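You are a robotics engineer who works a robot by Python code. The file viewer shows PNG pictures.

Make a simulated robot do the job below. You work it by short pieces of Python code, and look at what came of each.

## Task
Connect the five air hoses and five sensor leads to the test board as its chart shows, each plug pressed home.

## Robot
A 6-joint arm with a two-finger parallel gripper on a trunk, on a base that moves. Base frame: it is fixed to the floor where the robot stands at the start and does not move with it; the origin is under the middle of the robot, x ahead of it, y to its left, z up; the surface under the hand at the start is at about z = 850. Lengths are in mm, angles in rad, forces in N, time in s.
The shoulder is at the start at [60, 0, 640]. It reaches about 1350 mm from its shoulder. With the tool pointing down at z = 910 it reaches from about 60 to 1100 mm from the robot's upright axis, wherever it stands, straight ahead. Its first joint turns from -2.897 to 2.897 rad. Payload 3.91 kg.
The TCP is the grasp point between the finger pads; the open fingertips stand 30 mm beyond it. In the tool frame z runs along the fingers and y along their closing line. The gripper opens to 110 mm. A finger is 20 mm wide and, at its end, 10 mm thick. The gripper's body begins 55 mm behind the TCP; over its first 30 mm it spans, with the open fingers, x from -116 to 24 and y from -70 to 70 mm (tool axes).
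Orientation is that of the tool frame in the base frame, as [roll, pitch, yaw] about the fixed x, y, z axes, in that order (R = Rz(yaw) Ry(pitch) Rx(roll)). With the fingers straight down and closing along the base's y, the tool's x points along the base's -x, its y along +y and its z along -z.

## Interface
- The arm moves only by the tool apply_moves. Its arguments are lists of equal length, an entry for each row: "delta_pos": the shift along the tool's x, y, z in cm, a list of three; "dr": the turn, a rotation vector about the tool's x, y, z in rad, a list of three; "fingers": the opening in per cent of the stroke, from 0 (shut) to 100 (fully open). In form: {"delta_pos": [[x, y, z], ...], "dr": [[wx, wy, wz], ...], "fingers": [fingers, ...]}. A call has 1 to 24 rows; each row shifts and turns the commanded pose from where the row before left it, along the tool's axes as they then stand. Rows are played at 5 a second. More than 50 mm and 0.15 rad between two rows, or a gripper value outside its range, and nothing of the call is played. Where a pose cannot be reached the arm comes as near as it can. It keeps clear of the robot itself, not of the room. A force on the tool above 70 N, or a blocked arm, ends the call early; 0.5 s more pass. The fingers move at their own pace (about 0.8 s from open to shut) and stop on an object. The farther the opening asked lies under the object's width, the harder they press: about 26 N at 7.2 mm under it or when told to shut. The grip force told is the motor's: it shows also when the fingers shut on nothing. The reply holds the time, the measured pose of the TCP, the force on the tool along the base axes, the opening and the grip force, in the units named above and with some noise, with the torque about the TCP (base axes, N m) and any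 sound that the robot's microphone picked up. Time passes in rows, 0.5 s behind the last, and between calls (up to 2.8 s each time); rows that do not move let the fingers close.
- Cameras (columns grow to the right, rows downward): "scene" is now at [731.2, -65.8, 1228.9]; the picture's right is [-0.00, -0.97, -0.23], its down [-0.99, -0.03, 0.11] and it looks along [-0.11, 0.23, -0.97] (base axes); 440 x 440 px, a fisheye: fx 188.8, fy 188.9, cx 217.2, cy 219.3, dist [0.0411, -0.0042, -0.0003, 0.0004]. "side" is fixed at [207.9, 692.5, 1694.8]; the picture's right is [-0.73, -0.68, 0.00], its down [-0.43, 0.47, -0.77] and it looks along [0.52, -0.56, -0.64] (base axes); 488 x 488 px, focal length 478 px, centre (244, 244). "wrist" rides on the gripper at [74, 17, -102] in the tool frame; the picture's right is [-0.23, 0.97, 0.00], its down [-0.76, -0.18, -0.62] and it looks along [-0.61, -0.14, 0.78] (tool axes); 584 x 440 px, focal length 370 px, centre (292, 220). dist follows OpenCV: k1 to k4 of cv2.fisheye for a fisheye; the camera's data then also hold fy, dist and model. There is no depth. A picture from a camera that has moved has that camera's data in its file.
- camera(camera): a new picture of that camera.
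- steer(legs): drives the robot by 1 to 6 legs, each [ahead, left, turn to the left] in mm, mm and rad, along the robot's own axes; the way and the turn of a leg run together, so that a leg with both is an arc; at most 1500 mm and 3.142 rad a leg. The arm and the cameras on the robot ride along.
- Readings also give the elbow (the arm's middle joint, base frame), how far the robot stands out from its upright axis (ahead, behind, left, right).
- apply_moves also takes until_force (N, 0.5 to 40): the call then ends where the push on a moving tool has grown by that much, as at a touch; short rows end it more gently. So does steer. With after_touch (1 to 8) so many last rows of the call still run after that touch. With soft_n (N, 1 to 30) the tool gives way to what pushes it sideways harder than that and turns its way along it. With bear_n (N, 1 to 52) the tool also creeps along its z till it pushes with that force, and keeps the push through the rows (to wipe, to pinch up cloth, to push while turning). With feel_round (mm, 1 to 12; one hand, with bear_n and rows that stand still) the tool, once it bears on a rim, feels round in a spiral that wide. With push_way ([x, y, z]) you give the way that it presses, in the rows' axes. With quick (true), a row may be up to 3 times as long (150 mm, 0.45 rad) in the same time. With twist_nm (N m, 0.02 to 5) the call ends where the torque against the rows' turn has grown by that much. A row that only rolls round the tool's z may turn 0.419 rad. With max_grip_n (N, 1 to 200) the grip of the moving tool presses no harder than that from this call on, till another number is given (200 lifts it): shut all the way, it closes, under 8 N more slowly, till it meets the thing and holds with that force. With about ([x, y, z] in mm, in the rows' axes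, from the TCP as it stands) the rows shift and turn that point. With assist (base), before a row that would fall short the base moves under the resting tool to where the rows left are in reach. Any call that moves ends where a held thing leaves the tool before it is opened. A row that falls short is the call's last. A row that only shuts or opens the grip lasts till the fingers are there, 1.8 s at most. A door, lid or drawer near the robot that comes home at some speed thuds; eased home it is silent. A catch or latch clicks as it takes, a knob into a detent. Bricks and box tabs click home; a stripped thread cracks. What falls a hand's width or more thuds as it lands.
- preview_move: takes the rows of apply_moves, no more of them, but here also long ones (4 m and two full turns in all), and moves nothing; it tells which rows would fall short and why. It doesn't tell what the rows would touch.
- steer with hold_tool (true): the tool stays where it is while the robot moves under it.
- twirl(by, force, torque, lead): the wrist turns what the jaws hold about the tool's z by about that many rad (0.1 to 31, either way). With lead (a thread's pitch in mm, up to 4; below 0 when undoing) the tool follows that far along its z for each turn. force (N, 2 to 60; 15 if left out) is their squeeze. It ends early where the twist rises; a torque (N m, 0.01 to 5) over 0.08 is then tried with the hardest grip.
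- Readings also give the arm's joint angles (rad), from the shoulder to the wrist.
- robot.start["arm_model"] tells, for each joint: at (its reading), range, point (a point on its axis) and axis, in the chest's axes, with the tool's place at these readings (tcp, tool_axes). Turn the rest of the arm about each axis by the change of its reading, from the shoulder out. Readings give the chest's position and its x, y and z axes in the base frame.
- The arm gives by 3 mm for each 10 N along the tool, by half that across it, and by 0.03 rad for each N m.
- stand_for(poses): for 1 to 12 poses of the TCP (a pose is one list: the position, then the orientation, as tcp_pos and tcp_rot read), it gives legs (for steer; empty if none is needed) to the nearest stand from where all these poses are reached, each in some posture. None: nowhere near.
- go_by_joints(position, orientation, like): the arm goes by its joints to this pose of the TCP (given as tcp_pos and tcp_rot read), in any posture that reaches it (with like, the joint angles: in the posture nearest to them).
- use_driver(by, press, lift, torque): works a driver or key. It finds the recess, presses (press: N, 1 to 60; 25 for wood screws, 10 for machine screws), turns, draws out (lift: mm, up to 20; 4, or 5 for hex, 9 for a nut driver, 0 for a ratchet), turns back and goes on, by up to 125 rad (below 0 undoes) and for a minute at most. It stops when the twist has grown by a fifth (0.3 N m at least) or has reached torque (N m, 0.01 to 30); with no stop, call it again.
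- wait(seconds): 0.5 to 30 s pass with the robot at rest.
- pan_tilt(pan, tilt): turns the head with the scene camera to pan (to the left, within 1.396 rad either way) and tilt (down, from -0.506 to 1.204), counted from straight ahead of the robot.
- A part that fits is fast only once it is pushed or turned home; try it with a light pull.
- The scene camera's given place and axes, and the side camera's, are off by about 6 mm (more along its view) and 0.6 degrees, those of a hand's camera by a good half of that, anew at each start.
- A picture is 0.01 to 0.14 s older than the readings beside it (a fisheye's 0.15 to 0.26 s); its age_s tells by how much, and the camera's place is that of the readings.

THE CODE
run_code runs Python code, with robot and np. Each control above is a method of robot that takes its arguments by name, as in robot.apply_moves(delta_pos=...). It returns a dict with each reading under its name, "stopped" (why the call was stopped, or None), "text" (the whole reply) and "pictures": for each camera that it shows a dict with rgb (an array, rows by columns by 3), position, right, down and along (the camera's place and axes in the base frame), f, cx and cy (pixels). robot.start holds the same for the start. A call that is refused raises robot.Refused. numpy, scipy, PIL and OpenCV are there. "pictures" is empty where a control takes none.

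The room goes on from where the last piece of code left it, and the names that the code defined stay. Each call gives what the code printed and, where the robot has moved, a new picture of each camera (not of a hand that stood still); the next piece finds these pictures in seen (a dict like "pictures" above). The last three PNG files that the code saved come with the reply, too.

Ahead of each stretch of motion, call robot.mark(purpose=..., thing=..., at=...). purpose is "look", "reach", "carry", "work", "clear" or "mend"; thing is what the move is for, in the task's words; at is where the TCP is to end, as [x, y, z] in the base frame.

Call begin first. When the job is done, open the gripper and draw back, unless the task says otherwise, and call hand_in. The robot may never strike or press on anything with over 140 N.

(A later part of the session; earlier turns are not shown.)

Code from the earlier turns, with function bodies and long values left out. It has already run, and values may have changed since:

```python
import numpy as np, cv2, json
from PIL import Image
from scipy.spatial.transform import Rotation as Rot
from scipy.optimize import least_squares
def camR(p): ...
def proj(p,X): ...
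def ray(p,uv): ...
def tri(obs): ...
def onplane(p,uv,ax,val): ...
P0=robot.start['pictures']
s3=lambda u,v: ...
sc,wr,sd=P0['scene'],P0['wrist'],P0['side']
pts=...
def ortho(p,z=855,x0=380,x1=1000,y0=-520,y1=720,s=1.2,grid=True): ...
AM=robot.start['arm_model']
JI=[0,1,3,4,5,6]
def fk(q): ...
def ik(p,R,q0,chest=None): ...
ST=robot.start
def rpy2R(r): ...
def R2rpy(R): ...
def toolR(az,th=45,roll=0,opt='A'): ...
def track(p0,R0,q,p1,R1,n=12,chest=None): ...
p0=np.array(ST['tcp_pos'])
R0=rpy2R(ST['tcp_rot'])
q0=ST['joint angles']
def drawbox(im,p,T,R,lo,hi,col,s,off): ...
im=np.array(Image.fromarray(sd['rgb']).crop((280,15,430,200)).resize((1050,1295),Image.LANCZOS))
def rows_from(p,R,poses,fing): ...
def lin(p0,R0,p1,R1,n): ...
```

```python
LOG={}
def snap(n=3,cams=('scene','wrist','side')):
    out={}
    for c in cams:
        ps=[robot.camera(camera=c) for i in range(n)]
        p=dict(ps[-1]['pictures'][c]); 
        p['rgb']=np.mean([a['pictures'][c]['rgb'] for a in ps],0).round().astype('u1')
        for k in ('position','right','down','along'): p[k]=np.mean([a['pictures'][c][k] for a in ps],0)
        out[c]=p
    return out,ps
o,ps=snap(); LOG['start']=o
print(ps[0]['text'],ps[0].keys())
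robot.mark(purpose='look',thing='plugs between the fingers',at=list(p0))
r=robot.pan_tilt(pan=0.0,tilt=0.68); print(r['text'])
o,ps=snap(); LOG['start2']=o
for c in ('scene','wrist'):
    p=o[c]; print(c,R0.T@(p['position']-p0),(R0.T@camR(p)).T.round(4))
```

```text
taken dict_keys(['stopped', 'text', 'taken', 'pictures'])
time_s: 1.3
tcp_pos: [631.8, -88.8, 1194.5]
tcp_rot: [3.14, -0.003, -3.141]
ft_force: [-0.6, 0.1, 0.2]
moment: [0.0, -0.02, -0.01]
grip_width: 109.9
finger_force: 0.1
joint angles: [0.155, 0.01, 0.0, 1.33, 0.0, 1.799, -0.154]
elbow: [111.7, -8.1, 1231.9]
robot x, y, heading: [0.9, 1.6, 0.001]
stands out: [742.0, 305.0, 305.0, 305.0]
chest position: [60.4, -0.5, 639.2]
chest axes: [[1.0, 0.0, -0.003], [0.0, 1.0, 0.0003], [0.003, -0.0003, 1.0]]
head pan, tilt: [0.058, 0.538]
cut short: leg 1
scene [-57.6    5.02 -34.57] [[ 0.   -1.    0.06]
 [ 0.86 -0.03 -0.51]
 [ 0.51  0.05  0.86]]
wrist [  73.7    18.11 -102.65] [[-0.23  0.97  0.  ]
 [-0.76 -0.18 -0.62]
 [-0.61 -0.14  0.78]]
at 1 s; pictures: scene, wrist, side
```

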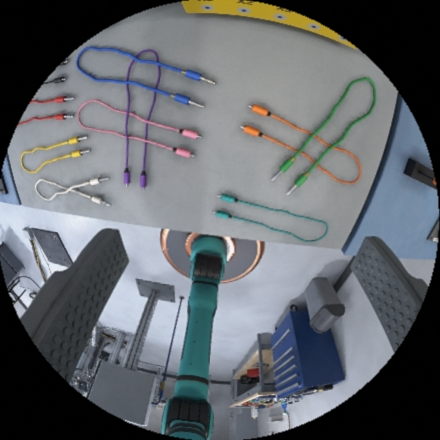

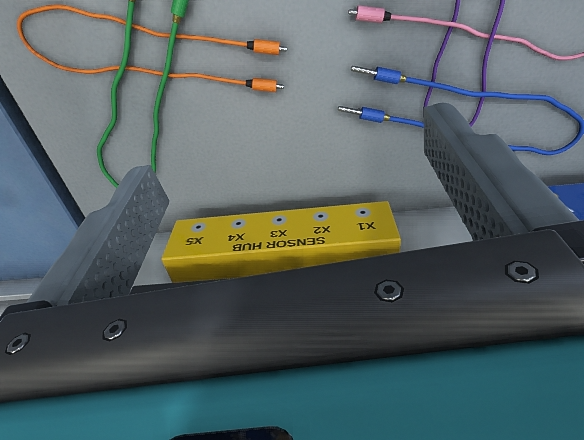

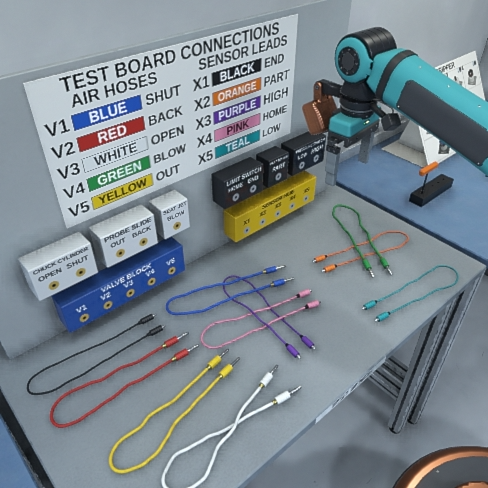

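```python
def crop(p,u0,v0,u1,v1,s,marks=(),lines=(),gain=1.0):
    im=Image.fromarray(p['rgb']).crop((u0,v0,u1,v1)).resize((int((u1-u0)*s),int((v1-v0)*s)),Image.BICUBIC)
    im=np.clip(np.array(im)*gain,0,255).astype('u1')
    off=np.array([u0,v0])
    for X in marks:
        uv=(proj(p,X)[0]-off)*s; cv2.drawMarker(im,tuple(uv.round().astype(int)),(255,0,0),cv2.MARKER_CROSS,9,1)
    for L in lines:
        uv=(proj(p,L)-off)*s; cv2.polylines(im,[(uv*16).round().astype('i4')],False,(255,0,0),1,cv2.LINE_AA,4)
    return im
o=LOG['start2']
pm=(p0+np.array(r['tcp_pos']))/2
def seg(a,b,n=10): return np.linspace(a,b,n)
L=[]
for y in (-55,55):
    L.append(np.r_[seg((-10,y,-30),(-10,y,30)),seg((-10,y,30),(10,y,30)),seg((10,y,30),(10,y,-30))]@R0.T+pm)
a=crop(o['wrist'],40,130,200,320,5,lines=L,gain=1.3); b=crop(o['wrist'],400,80,560,270,5,lines=L,gain=1.3)
Image.fromarray(np.hstack([a,b])).save('a.png')
a=crop(o['scene'],10,210,150,400,5,lines=L,gain=1.5); b=crop(o['scene'],300,210,440,400,5,lines=L,gain=1.5)
Image.fromarray(np.hstack([a,b])).save('b.png')
Image.fromarray(crop(o['side'],280,15,430,200,6)).save('c.png')
```

```text
at 1 s; pictures: a.png, b.png, c.png
```

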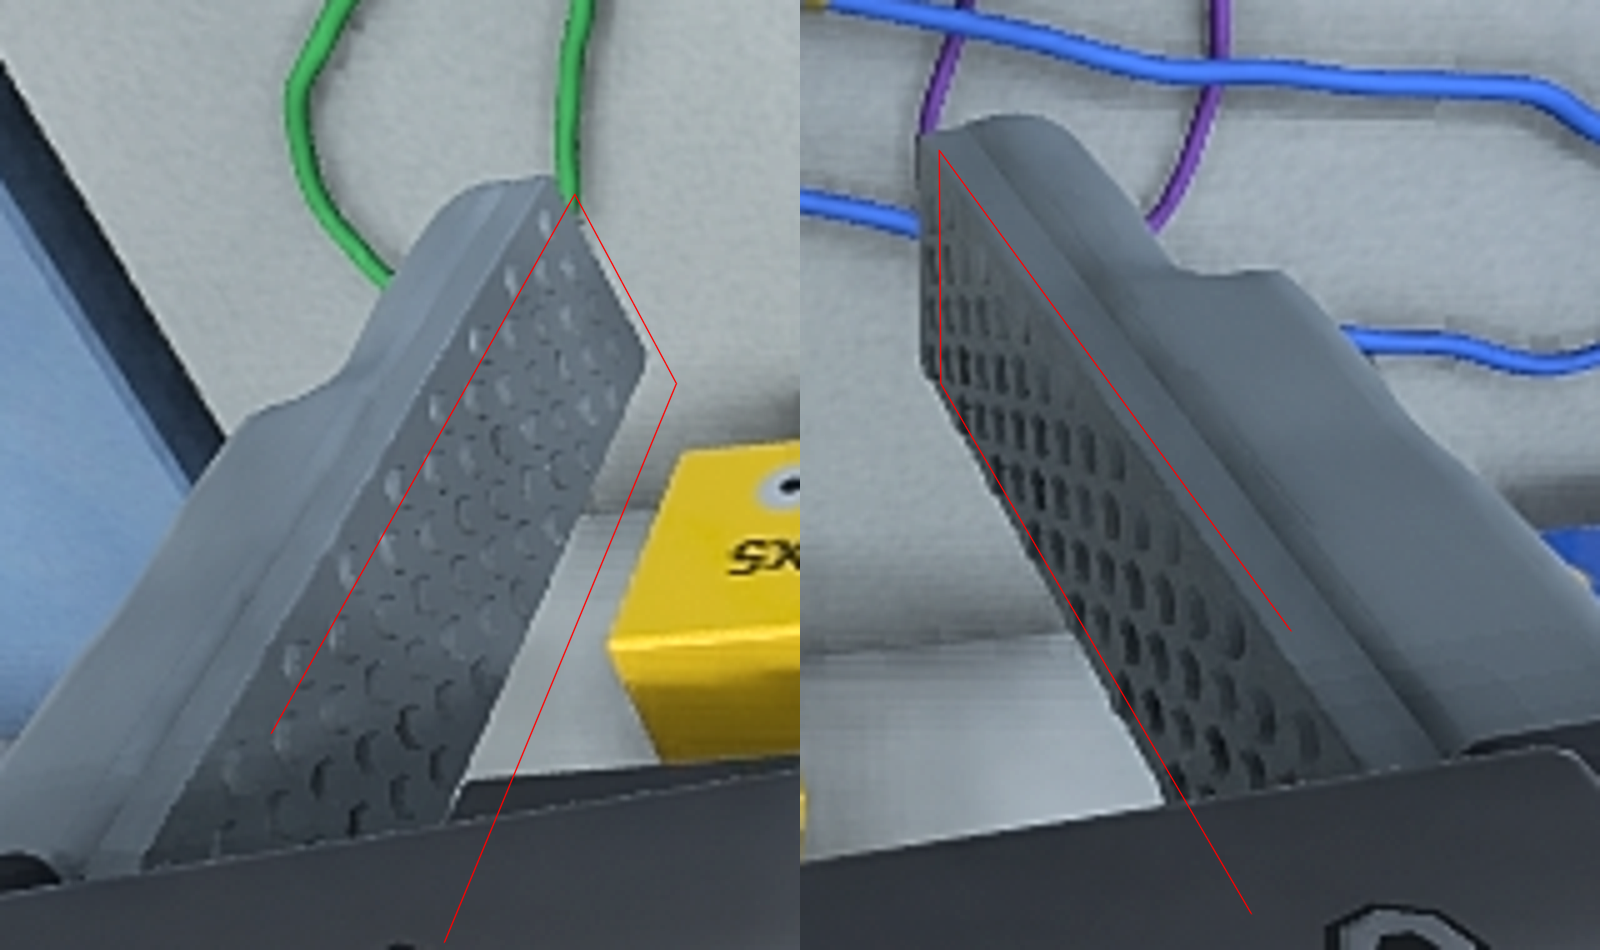

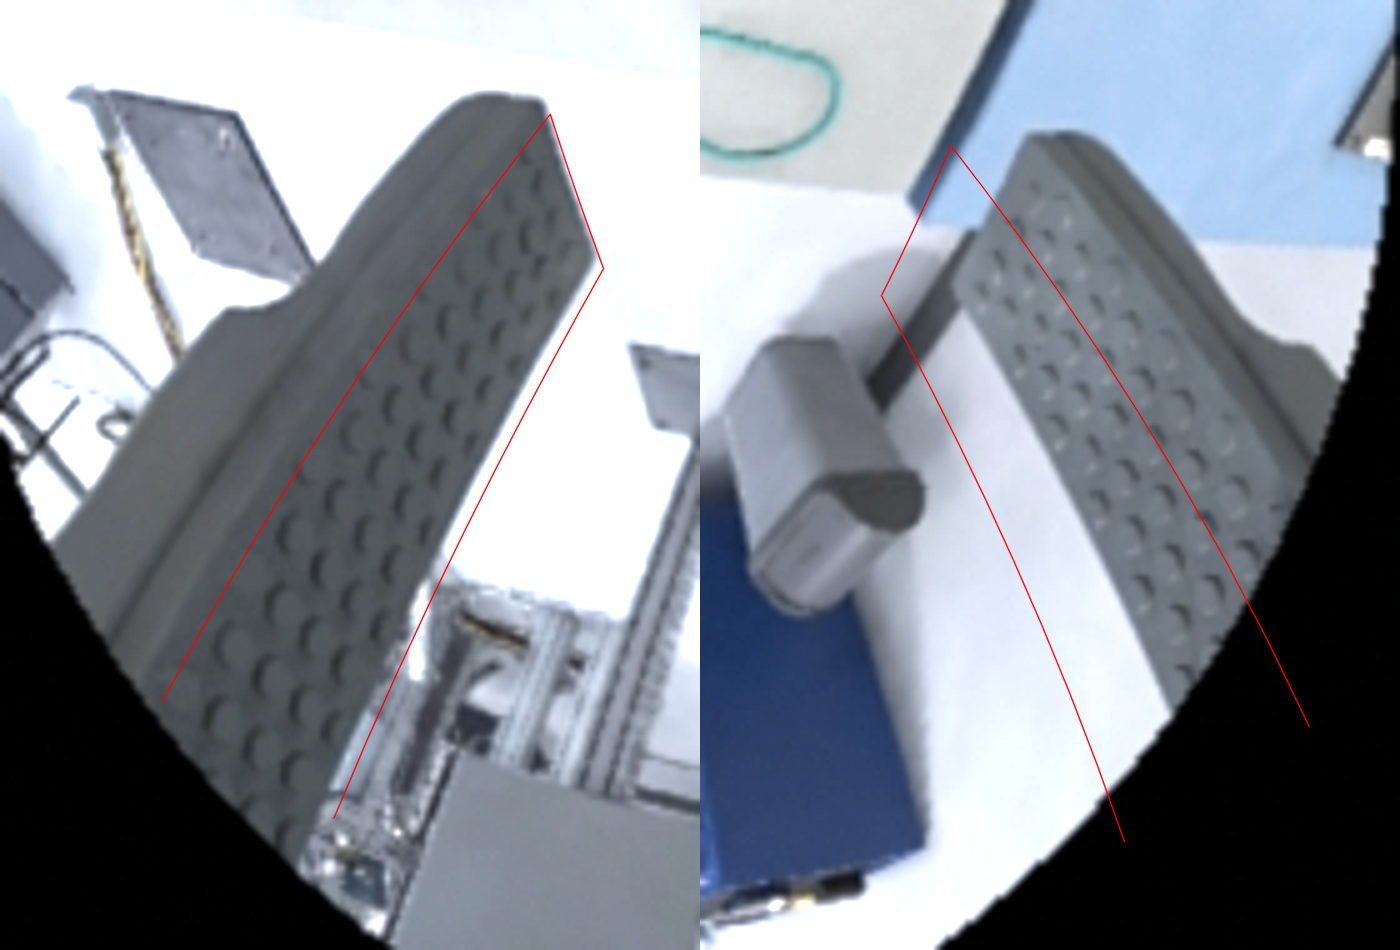

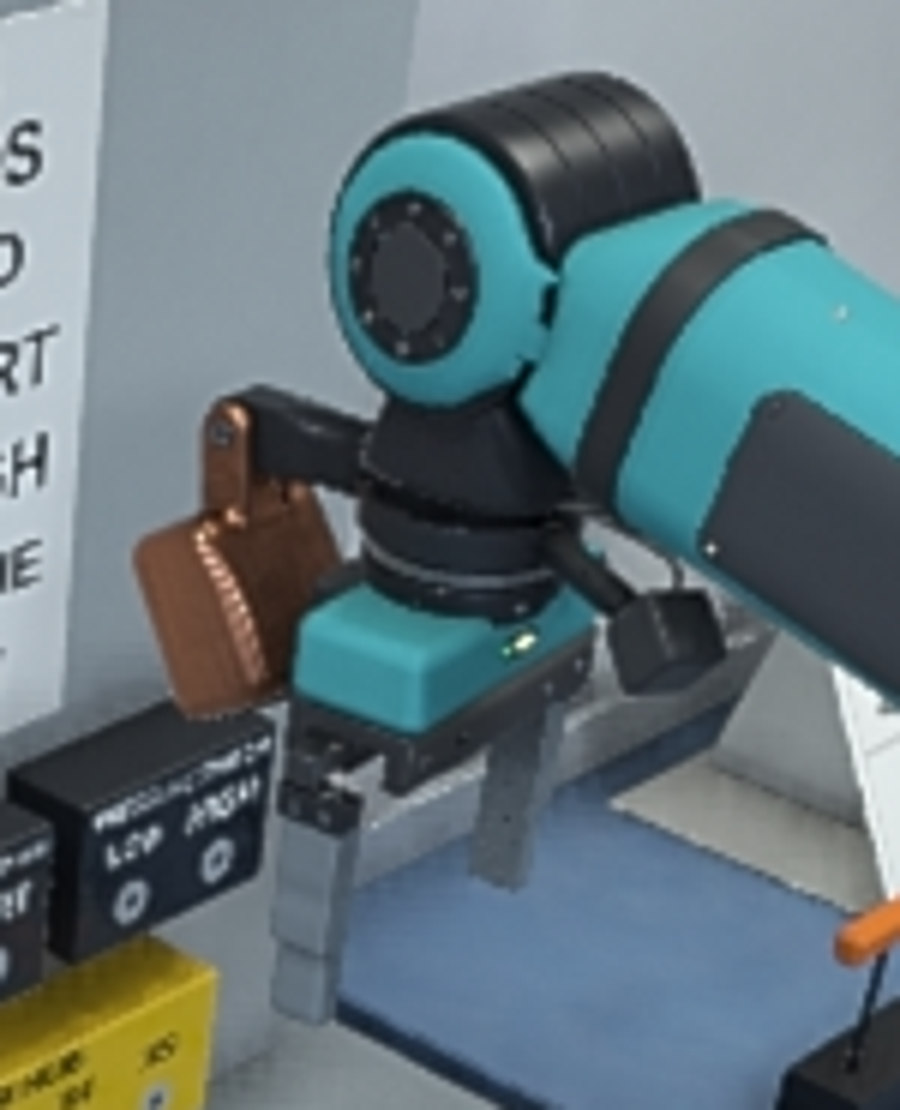

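```python
for i in range(4):
    a=robot.camera(camera='wrist')['pictures']['wrist']; b=robot.camera(camera='scene')['pictures']['scene']
    print(a['position'],a['along'].tolist(),a['right'].tolist(),b['position'],b['along'].tolist(),a['age_s'])
print(LOG['start']['wrist']['position'],LOG['start2']['wrist']['position'])
print(r['pictures']['wrist']['position'] if r['pictures'] else None)
```

```text
[ 558.2  -70.5 1297.6] [0.605, -0.1414, -0.7836] [0.2281, 0.9736, 0.0004] [ 689.3  -83.4 1229.1] [-0.5144, 0.0498, -0.8561] 0.047
[ 558.2  -70.5 1297.6] [0.605, -0.1414, -0.7836] [0.2281, 0.9736, 0.0004] [ 689.3  -83.4 1229.1] [-0.5144, 0.0498, -0.8561] 0.047
[ 558.2  -70.5 1297.6] [0.605, -0.1414, -0.7836] [0.2281, 0.9736, 0.0004] [ 689.3  -83.4 1229.1] [-0.5144, 0.0498, -0.8561] 0.047
[ 558.2  -70.5 1297.6] [0.605, -0.1414, -0.7836] [0.2281, 0.9736, 0.0004] [ 689.3  -83.4 1229.1] [-0.5144, 0.0498, -0.8561] 0.047
[ 557.9  -70.1 1297.6] [ 558.2  -70.5 1297.6]
None
at 1 s; pictures: none, as the robot has not moved
```

```python
CAL={c:np.zeros(6) for c in ('scene','wrist','side')}
def corr(p,c,cal=None,dT=None):
    x=(cal or CAL)[c]; R=camR(p); q=dict(p)
    pos=p['position']+R@x[:3]; R2=R@Rot.from_rotvec(x[3:]).as_matrix()
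    if dT is not None and c!='side':
        T,d=dT; Rd=Rot.from_rotvec(d[3:]).as_matrix(); pos=T+Rd@(pos-T)+d[:3]; R2=Rd@R2
    q['position']=pos; q['right'],q['down'],q['along']=R2.T
    return q
VIEWS={}
def addview(name,rd,pics):
    VIEWS[name]=dict(p=np.array(rd['tcp_pos']),R=rpy2R(rd['tcp_rot']),w=rd['grip_width'],pics=pics,rd={k:v for k,v in rd.items() if k!='pictures'})
    return VIEWS[name]
addview('s0',robot.start,P0); addview('s1',r,LOG['start2'])
OBS=[]   # view,cam,point,uv,sigma
for k,o in pts.items():
    if k[:3] in('lim','hub'): continue
    for p,uv in o:
        c='scene' if p is sc else 'wrist' if p is wr else 'side'
        OBS.append(('s0',c,k,s3(*uv),0.5))
TOBS=[]  # view,cam,tool point,uv,sigma
for c,off,X,uv in [('wrist',(40,130),(10,-55,30),(553,178)),('wrist',(40,130),(-10,-55,30),(649,360)),('wrist',(400,80),(10,55,30),(119,134)),('wrist',(400,80),(-10,55,30),(121,362)),
   ('scene',(10,210),(-10,55,30),(543,100)),('scene',(10,210),(10,55,30),(596,258)),('scene',(300,210),(-10,-55,30),(329,134)),('scene',(300,210),(10,-55,30),(253,293))]:
    TOBS.append(('s1',c,np.array(X,float),np.array(off)+np.array(uv)/5,0.7))
LOWER=['V1','V2','V3','V4','V5','X1','X2','X3','X4','X5']; UPPER=['OPEN','SHUT','OUT','BACK','BLOW','HOME','END','PART','LOW','HIGH']
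PT={k:tri([(p,s3(*uv)) for p,uv in o])[0] for k,o in pts.items()}
PT['HIGH']=np.array([854,-304,1028.]); OBS.append(('s0','side','HIGH',s3(949,475),0.5))
BOARD=np.array([890.,-0.11,907,1029])
DV={}
def BA(verbose=True):
    global BOARD
    names=sorted({o[2] for o in OBS}); vs=sorted({o[0] for o in OBS}|{o[0] for o in TOBS})
    cams=['scene','wrist','side']
    x0=np.r_[np.concatenate([CAL[c] for c in cams]),BOARD,np.concatenate([PT[n] for n in names]),np.concatenate([DV.get(v,np.zeros(6)) for v in vs])]
    n0=22; n1=n0+3*len(names)
    grp={}
    for v,c,n,uv,s in OBS: grp.setdefault((v,c),[]).append((names.index(n),uv[0],uv[1],s))
    grp={k:np.array(g) for k,g in grp.items()}
    tg={}
    for v,c,X,uv,s in TOBS: tg.setdefault((v,c),[]).append(np.r_[X,uv,s])
    tg={k:np.array(g) for k,g in tg.items()}
    def f(x,det=False):
        cal={c:x[6*i:6*i+6] for i,c in enumerate(cams)}; b=x[18:22]; P=x[n0:n1].reshape(-1,3); D=x[n1:].reshape(-1,6); res=[]; dd={}
        for (v,c),g in grp.items():
            V=VIEWS[v]; p=corr(V['pics'][c],c,cal,(V['p'],D[vs.index(v)]))
            e=proj(p,P[g[:,0].astype(int)])-g[:,1:3]; res.append((e/g[:,3:4]).ravel()); dd[v,c]=e
        for (v,c),g in tg.items():
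            V=VIEWS[v]; p=corr(V['pics'][c],c,cal); e=proj(p,g[:,:3]@V['R'].T+V['p'])-g[:,3:5]; res.append((e/g[:,5:6]).ravel()); dd[v,c,'tool']=e
        for c,sp,sr in (('scene',6,.01),('wrist',3.5,.006),('side',6,.01)): res+= [cal[c][:3]/sp,cal[c][3:]/sr]
        res+=[(D[:,:3]/0.25).ravel(),(D[:,3:]/0.001).ravel()]
        for i,n in enumerate(names):
            if n in LOWER+UPPER: res.append([(P[i,0]-b[0]+np.tan(b[1])*P[i,1])/0.2,(P[i,2]-b[2 if n in LOWER else 3])/0.2])
        return dd if det else np.concatenate(res)
    s=least_squares(f,x0,x_scale='jac',loss='soft_l1',f_scale=2.0); x=s.x
    for i,c in enumerate(cams): CAL[c]=x[6*i:6*i+6]
    BOARD=x[18:22]
    for i,n in enumerate(names): PT[n]=x[n0+3*i:n0+3*i+3]
    for i,v in enumerate(vs): DV[v]=x[n1+6*i:n1+6*i+6]
    if verbose:
        sg=np.sqrt(np.diag(np.linalg.inv(s.jac.T@s.jac)))
        for i,c in enumerate(cams): print(c,CAL[c][:3],np.degrees(CAL[c][3:]),'+-',sg[6*i:6*i+3],np.degrees(sg[6*i+3:6*i+6]))
        print('board',BOARD[0].round(2),np.degrees(BOARD[1]).round(2),BOARD[2:],'+-',sg[18:22])
        print({k:round(float(np.sqrt((e**2).mean())),2) for k,e in f(x,True).items()})
    return f(x,True)
d=BA()
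for n in PT: print(n,PT[n])
print(d['s1','wrist','tool'],d['s1','scene','tool'])
```

```text
scene [-2.78  1.49  7.74] [-0.2  -0.24 -0.08] +- [0.41 0.35 0.32] [0.21 0.16 0.15]
wrist [1.24 0.99 0.41] [-0.21  0.15 -0.22] +- [0.5  0.55 0.41] [0.18 0.15 0.13]
side [2.27 6.81 5.94] [-0.05  0.11  0.02] +- [4.73 4.45 5.41] [0.22 0.21 0.2 ]
board 878.69 -6.38 [ 905.06 1025.95] +- [1.44 0.   2.18 1.49]
{('s0', 'scene'): 0.18, ('s0', 'wrist'): 0.16, ('s0', 'side'): 0.17, ('s1', 'wrist', 'tool'): 0.72, ('s1', 'scene', 'tool'): 0.77}
X1 [873.74 -44.39 905.06]
X2 [ 867.44 -100.64  905.06]
X3 [ 861.17 -156.57  905.07]
X4 [ 854.85 -212.85  905.04]
X5 [ 848.63 -268.57  905.06]
HOME [ 877.81   -8.08 1025.95]
END [ 871.49  -64.64 1025.95]
PART [ 861.66 -152.12 1025.94]
LOW [ 851.97 -238.85 1025.95]
BLOW [ 897.1   164.61 1025.93]
BACK [ 906.88  251.89 1025.94]
OUT [ 913.15  308.12 1025.97]
SHUT [ 923.25  398.13 1025.97]
OPEN [ 929.49  454.19 1025.94]
V5 [900.31 193.14 905.08]
V4 [906.57 249.17 905.07]
V3 [912.84 305.2  905.07]
V2 [919.21 362.22 905.06]
V1 [925.48 418.35 905.05]
blueA [762.91 -12.79 854.48]
blueB [718.48   9.01 854.6 ]
orA [ 698.11 -135.66  851.74]
orB [ 658.04 -121.64  851.55]
pinkA [650.39  -4.64 853.13]
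limTL [ 894.9    22.38 1083.11]
limTR [ 884.73 -107.97 1079.36]
limBL [ 893.45   21.7  1005.8 ]
limBackTL [ 939.8    15.58 1086.46]
hubTL [887.24 -10.91 959.76]
hubBL [884.85  -9.29 882.45]
hubTR [ 850.01 -310.29  963.26]
HIGH [ 845.67 -295.08 1025.95]
[[-0.38 -1.18]
 [ 1.    0.66]
 [-0.15 -0.4 ]
 [-0.21  0.96]] [[-0.5  -0.46]
 [ 0.68  1.81]
 [ 0.2  -0.41]
 [-0.56 -0.09]]
at 1 s; pictures: none, as the robot has not moved
```

```python
from scipy.interpolate import CubicSpline, PchipInterpolator
from scipy.spatial.transform import RotationSpline
UP=np.array([0,0,1.])
def bN(): return np.array([np.cos(BOARD[1]),np.sin(BOARD[1]),0])
def bS(): return np.array([-np.sin(BOARD[1]),np.cos(BOARD[1]),0])
def bcoord(X):
    X=np.atleast_2d(X)-np.array([BOARD[0],0,0]); return np.c_[X@bN(),X@bS(),X[:,2]]
def boxpts(lo,hi,n=5):
    g=np.array(np.meshgrid(*[np.linspace(l,h,n) for l,h in zip(lo,hi)])).reshape(3,-1).T; return g
hd=np.array([.51,.05,.86]); hdn=np.array([.86,-.03,-.51]); hr=np.array([0,-1,.06]); piv=np.array([-85.6,0,-130.3])
HEAD=np.array([piv+a*hd-w*hdn+b*hr for a,w,b in boxpts((17,8,-30),(88,40,30))])
wc=np.array([74,17,-102.]); WC=np.array([wc+a*np.array([-.61,-.14,.78])+b*np.array([-.23,.97,0])+c*np.array([-.76,-.18,-.62]) for a,b,c in boxpts((-32,-16,-16),(0,16,16),3)])
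sph=np.random.RandomState(0).randn(150,3); sph/=np.linalg.norm(sph,axis=1)[:,None]
PARTS=dict(head=np.r_[HEAD,boxpts((-98,-18,-142),(0,18,-118),3)],wcam=WC,body=boxpts((-24,-70,-110),(24,70,-55),7),wrist=np.array([0,0,-205.])+62*sph)
def parts(w):
    d=dict(PARTS); f=np.r_[boxpts((-10,w/2,8),(10,w/2+10,30),3),boxpts((-10,w/2,-55),(10,w/2+15,8),4)]
    d['fing']=np.r_[f,f*[1,-1,1]]; return d
TABLE=846.
def obstacles():
    s=lambda n:bcoord(PT[n])[0,1]; zl,zu=BOARD[2:]
    O={'valve':((0,s('V5')-38,zl-24),(50,s('V1')+38,zl+56)),'hub':((0,s('X5')-38,zl-24),(50,s('X1')+38,zl+56)),
       'upV':((0,s('BLOW')-36,zu-24),(50,s('OPEN')+36,zu+56)),'upX':((0,s('HIGH')-36,zu-24),(50,s('HOME')+36,zu+56)),'board':((47,-600,800),(100,600,1500)),'table':((-470,-550,700),(100,560,TABLE))}
    for n in DONE: O[n]=((-40,s(n)-8,PT[n][2]-8),(0,s(n)+8,PT[n][2]+8))
    return O
DONE=[]
def clearance(poses,fing,top=4):
    O=obstacles(); out={}
    for i,((p,R),f) in enumerate(zip(poses,np.broadcast_to(fing,len(poses)))):
        for pn,P in parts(f*1.1).items():
            B=bcoord(P@R.T+p)
            for on,(lo,hi) in O.items():
                q=np.maximum(np.array(lo)-B,B-np.array(hi)); dd=(np.linalg.norm(np.maximum(q,0),axis=1)+np.minimum(q.max(1),0)).min()
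                if dd<out.get((pn,on),(1e9,))[0]: out[pn,on]=(round(float(dd),1),i)
    return sorted(out.items(),key=lambda a:a[1][0])[:top]
def path(way,vmax=44,wmax=0.135,start=None,ease=(2.0,2.5)):
    way=[start or CMD]+list(way)
    P=np.array([w[0] for w in way],float); Rs=Rot.from_matrix([w[1] for w in way])
    seg=np.maximum(np.linalg.norm(np.diff(P,axis=0),axis=1)/vmax,(Rs[:-1].inv()*Rs[1:]).magnitude()/wmax)+1e-3
    t=np.r_[0,np.cumsum(seg)]
    fp=PchipInterpolator(t,P) if len(t)>2 else (lambda u:P[0]+np.outer(u/t[-1],P[1]-P[0]))
    Q=Rs.as_quat()
    for i in range(1,len(Q)):
        if Q[i]@Q[i-1]<0: Q[i]*=-1
    if len(t)>2: fq=PchipInterpolator(t,Q); fr=lambda u:Rot.from_quat(fq(u))
    else: fr=lambda u:Rs[0]*Rot.from_rotvec(np.outer(u/t[-1],(Rs[0].inv()*Rs[1]).as_rotvec()))
    u=np.linspace(0,t[-1],600); pp=fp(u); rr=fr(u)
    c=np.r_[0,np.cumsum(np.maximum(np.linalg.norm(np.diff(pp,axis=0),axis=1)/vmax,(rr[:-1].inv()*rr[1:]).magnitude()/wmax)+1e-9)]
    for n in range(1,200):
        k=np.arange(n)+1.; v=np.minimum(1,np.minimum(k/ease[0],(n+1-k)/ease[1]))
        if v.sum()>=c[-1]: break
    uu=np.interp(np.cumsum(v)/v.sum()*c[-1],c,u)
    return list(zip(fp(uu),fr(uu).as_matrix()))
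CMD=(p0.copy(),R0.copy()); FING=100.
def play(poses,fing=None,quiet=False,**kw):
    global CMD,FING,ST
    fing=np.broadcast_to(FING if fing is None else fing,len(poses)); n=len(poses); nc=-(-n//24); cuts=np.linspace(0,n,nc+1).round().astype(int)
    for a,b in zip(cuts[:-1],cuts[1:]):
        r=robot.apply_moves(**rows_from(*CMD,poses[a:b],fing[a:b]),**kw); ST=r; FING=float(fing[b-1])
        pm,Rm=np.array(r['tcp_pos']),rpy2R(r['tcp_rot'])
        CMD=(np.array(poses[b-1][0]),poses[b-1][1])
        err=pm-CMD[0]; er=np.degrees(Rot.from_matrix(Rm@CMD[1].T).as_rotvec())
        if not quiet: print('t',r['time_s'],'tcp',pm,'err',err,er,'F',r['ft_force'],'w',r['grip_width'],r['finger_force'],'|',r['stopped'],'|',[l for l in r['text'].split('\n') if l.split(':')[0] not in robot.start])
        if r['stopped']: CMD=(pm,Rm); break
    return r
def check(poses,fing):
    print(len(poses),'rows',clearance(poses,fing))
    st=max(1,-(-len(poses)//24)); ps=poses[::-1][::st][::-1]
    print(robot.preview_move(**rows_from(*CMD,ps,float(np.atleast_1d(fing)[-1])))['text'])
def look(name):
    pics={c:robot.camera(camera=c)['pictures'][c] for c in ('scene','wrist','side')}
    return addview(name,ST,pics)
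def cam(v,c):
    V=VIEWS[v]; return corr(V['pics'][c],c,None,(V['p'],DV.get(v,np.zeros(6))))
for n,a,b in [('blackA',(347,442),(443,958)),('blackB',(338,491),(466,993))]:
    print(n,tri([(cam('s0','scene'),s3(*a)),(cam('s0','side'),s3(*b))]))
TH=50
Rg=toolR(-97,TH); pg=np.array([824,315,855.])-30*Rg[:,2]; dg=np.array([np.cos(np.radians(-97)),np.sin(np.radians(-97)),0])
pre=pg+32*UP-15*dg
ps=path([(np.array([740,230,1040.]),toolR(-70,35)),(pre,Rg)]); fg=np.linspace(100,30,len(ps)); check(ps,fg); print(pre)
```

```text
blackA (array([866.55, 302.22, 848.57]), [np.float64(0.9034228714860361), np.float64(0.9034228714859522)])
blackB (array([825.03, 312.05, 848.35]), [np.float64(0.6157211117120851), np.float64(0.6157211117119801)])
17 rows [(('body', 'valve'), (17.9, 16)), (('body', 'upV'), (19.4, 16)), (('wrist', 'upV'), (26.0, 16)), (('fing', 'table'), (33.3, 16))]
every row is in reach
[828.63 352.7  906.28]
at 1 s; pictures: scene, wrist, side
```

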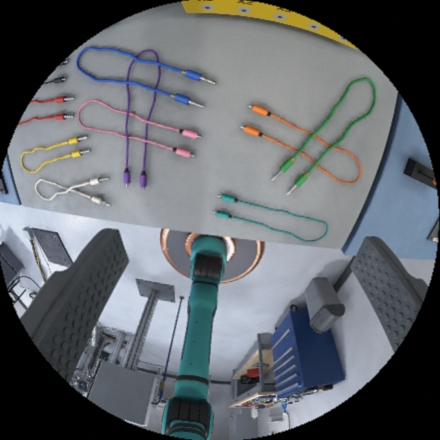

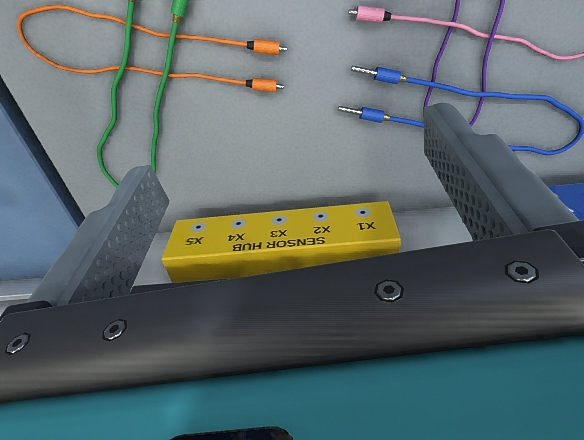

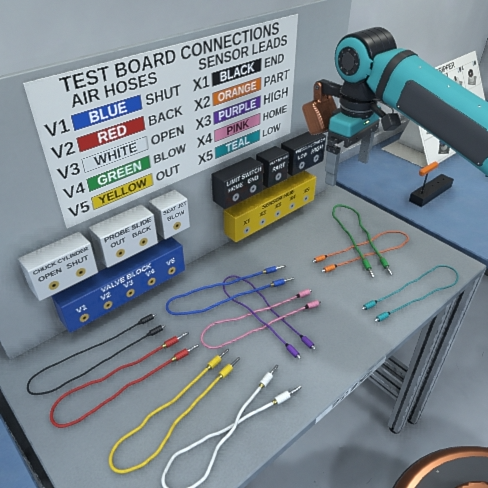

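```python
robot.mark(purpose='reach',thing='black sensor lead, first plug',at=pg.tolist())
r=play(ps,fg); V=look('b1')
Image.fromarray(crop(V['pics']['scene'],0,0,440,440,3)).save('a.png'); Image.fromarray(crop(V['pics']['wrist'],0,0,584,440,2.5)).save('b.png')
print(r['joint angles'],r['chest position'],r['chest axes'])
```

```text
t 6.0 tcp [828.8 353.8 905.5] err [ 0.17  1.1  -0.78] [-0.12 -0.3  -0.06] F [0.0, 0.9, -0.4] w 32.9 0.0 | None | ["joints allow a turn about the tool's z of: [0.175, -4.538]"]
[-0.576, 0.628, 0.0, 1.119, -0.688, 1.948, 2.201] [63.5, 2.9, 639.2] [[1.0, 0.0, -0.005], [0.0, 1.0, -0.0026], [0.005, 0.0026, 1.0]]
at 6 s; pictures: scene, wrist, side, a.png, b.png
```

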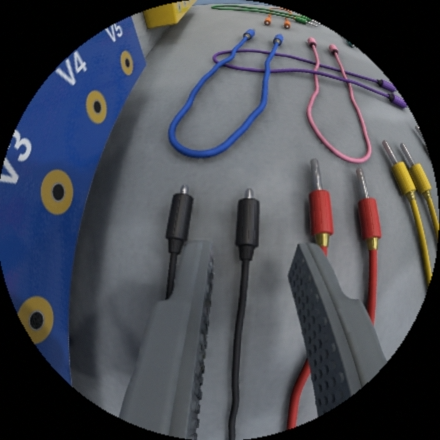

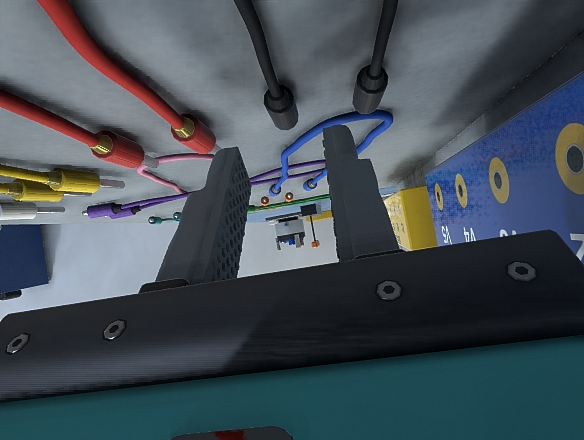

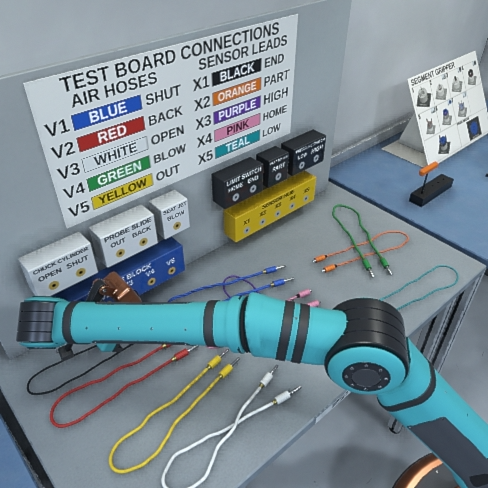

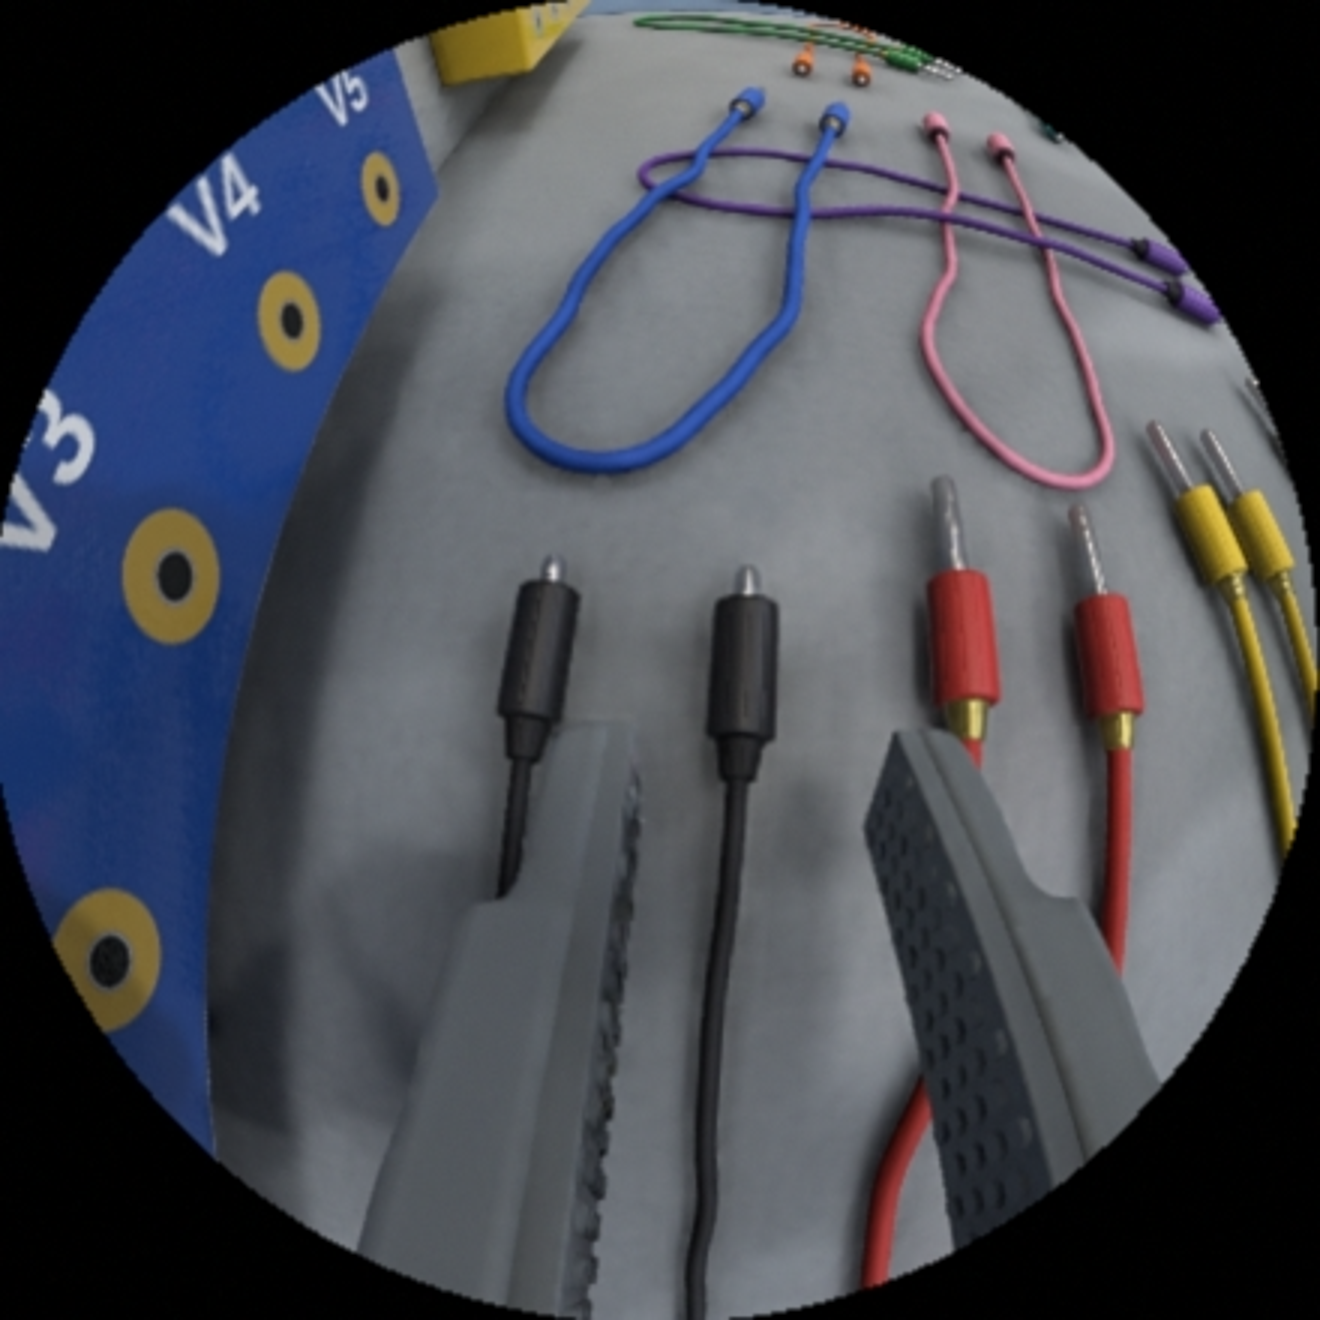

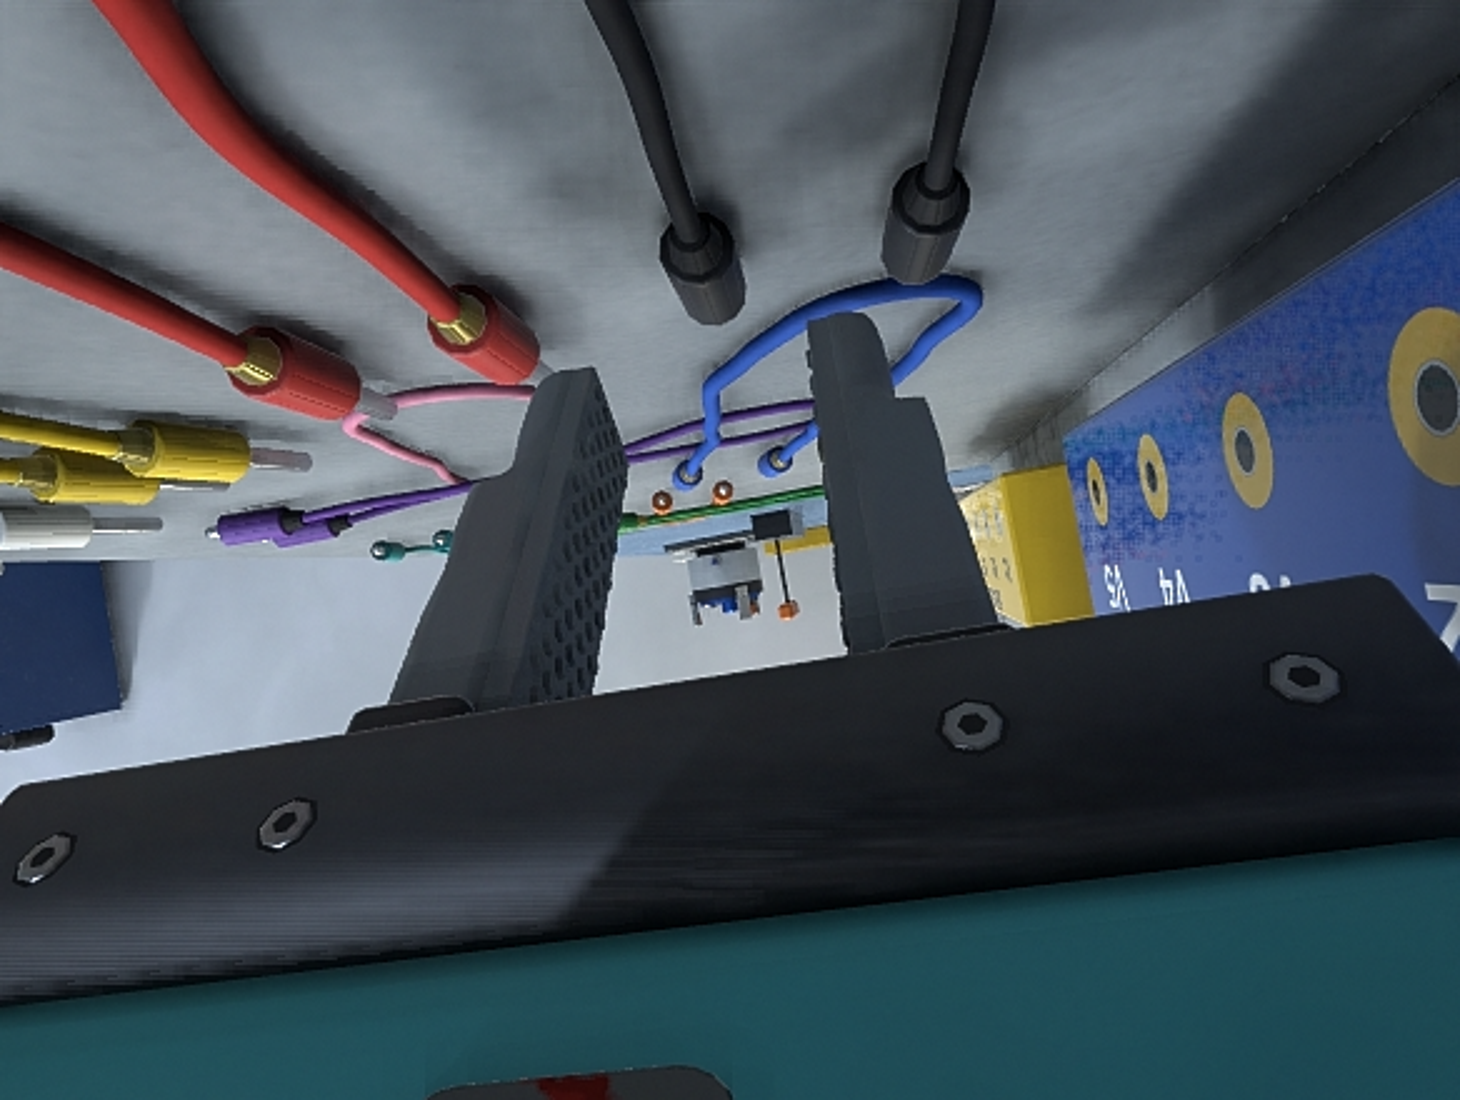

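```python
from scipy.ndimage import map_coordinates
from scipy.optimize import minimize
def samp(p,uv):
    im=p['rgb'].astype('f4'); uv=np.asarray(uv,'f4'); sh=uv.shape[:-1]; uv=uv.reshape(-1,2)
    return np.stack([map_coordinates(im[...,k],[uv[:,1]-.5,uv[:,0]-.5],order=1,mode='nearest') for k in range(3)],-1).reshape(*sh,3)
def facepatch(p,X,h=18,s=6):
    g=(np.arange(2*h*s)+.5)/s-h; A,B=np.meshgrid(g,g)
    W=X-A.reshape(-1,1)*bS()-B.reshape(-1,1)*UP; uv=proj(p,W).astype('f4')-.5; n=len(g)
    return cv2.remap(p['rgb'],uv[:,0].reshape(n,n),uv[:,1].reshape(n,n),cv2.INTER_CUBIC)
RAD={'air':(4.0,11.0),'sen':(3.2,9.0)}
def kind(n): return 'air' if n in LOWER[:5]+UPPER[:5] else 'sen'
def findsock(p,n,rng=5,h=18,s=6,rad=None):
    X=PT[n]; im=facepatch(p,X,h,s); f=cv2.GaussianBlur(im.astype('f4'),(0,0),1.5)
    gx=cv2.Sobel(f,-1,1,0)/8; gy=cv2.Sobel(f,-1,0,1)/8; an=np.linspace(0,2*np.pi,72,endpoint=False); e=np.c_[np.cos(an),np.sin(an)]
    rh,rr=rad or RAD[kind(n)]
    lum=np.array([.4,.4,.2]); cw=np.array([.6,.4,-.5]) if kind(n)=='air' else (np.array([-.2,-.1,1.]) if n in LOWER else lum)
    G=[(gx@lum,gy@lum),(-gx@cw,-gy@cw)]
    def score(c,rs=(rh,rr)):
        c=np.atleast_2d(c); t=0
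        for (ax,ay),rho in zip(G,rs):
            q=(c[:,None,:]+rho*e[None]+h)*s-.5
            v=map_coordinates(ax,[q[...,1],q[...,0]],order=1)*e[:,0]+map_coordinates(ay,[q[...,1],q[...,0]],order=1)*e[:,1]
            t=t+(np.sign(v)*np.abs(v)**.7).mean(1)
        return t
    g=np.arange(-rng,rng+.01,.4); C=np.array(np.meshgrid(g,g)).reshape(2,-1).T; c=C[score(C).argmax()]
    o=minimize(lambda x:-score(x[:2],(x[2],x[3]))[0],np.r_[c,rh,rr],method='Nelder-Mead',options=dict(initial_simplex=np.r_[c,rh,rr]+np.r_[np.zeros((1,4)),np.eye(4)*.3],xatol=.01)); c=o.x[:2]
    im=im.copy()
    for rho in o.x[2:]: cv2.circle(im,tuple((((c+h)*s-.5)*16).round().astype(int)),int(rho*s*16),(255,0,0),1,cv2.LINE_AA,4)
    return X-c[0]*bS()-c[1]*UP,c,o.x[2:],-o.fun,im
def socks(v,lst,add=True,rng=5,fn='s.png'):
    global OBS
    ims=[]
    for c,n in lst:
        p=cam(v,c); W,d,rs,scv,im=findsock(p,n,rng); cv2.putText(im,f'{c} {n}',(3,14),0,.5,(255,255,255),1); ims.append(im)
        print(v,c,n,'off(right,down)',d,'r',rs,'score',round(scv,1))
        if add:
            OBS=[o for o in OBS if o[:3]!=(v,c,n)]; OBS.append((v,c,n,proj(p,W)[0],0.3))
    while len(ims)%6 and len(ims)>6: ims.append(ims[0]*0)
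    Image.fromarray(np.vstack([np.hstack(ims[i:i+6]) for i in range(0,len(ims),6)])).save(fn)
socks('b1',[(c,n) for c in('scene','wrist') for n in ('V2','V3','V4','V5')],add=False,rng=7)
a=crop(V['pics']['scene'],150,170,330,290,7,gain=1.6); Image.fromarray(a).save('a.png')
b=crop(V['pics']['wrist'],200,50,400,200,7,gain=1.8); Image.fromarray(b).save('b.png')
```

```text
b1 scene V2 off(right,down) [1.67 0.91] r [ 3.89 10.94] score 8.6
b1 scene V3 off(right,down) [5.15 0.74] r [ 3.86 10.94] score 10.5
b1 scene V4 off(right,down) [9.25 0.6 ] r [ 3.8  10.88] score 8.3
b1 scene V5 off(right,down) [0.01 4.6 ] r [ 3.37 10.6 ] score 1.3
b1 wrist V2 off(right,down) [9.48 1.81] r [0.63 4.34] score 3.6
b1 wrist V3 off(right,down) [4.31 0.52] r [ 3.45 10.56] score 1.8
b1 wrist V4 off(right,down) [7.16 2.61] r [ 3.87 11.13] score 1.7
b1 wrist V5 off(right,down) [7.97 0.73] r [ 4.2  11.32] score 1.7
at 6 s; pictures: s.png, a.png, b.png
```

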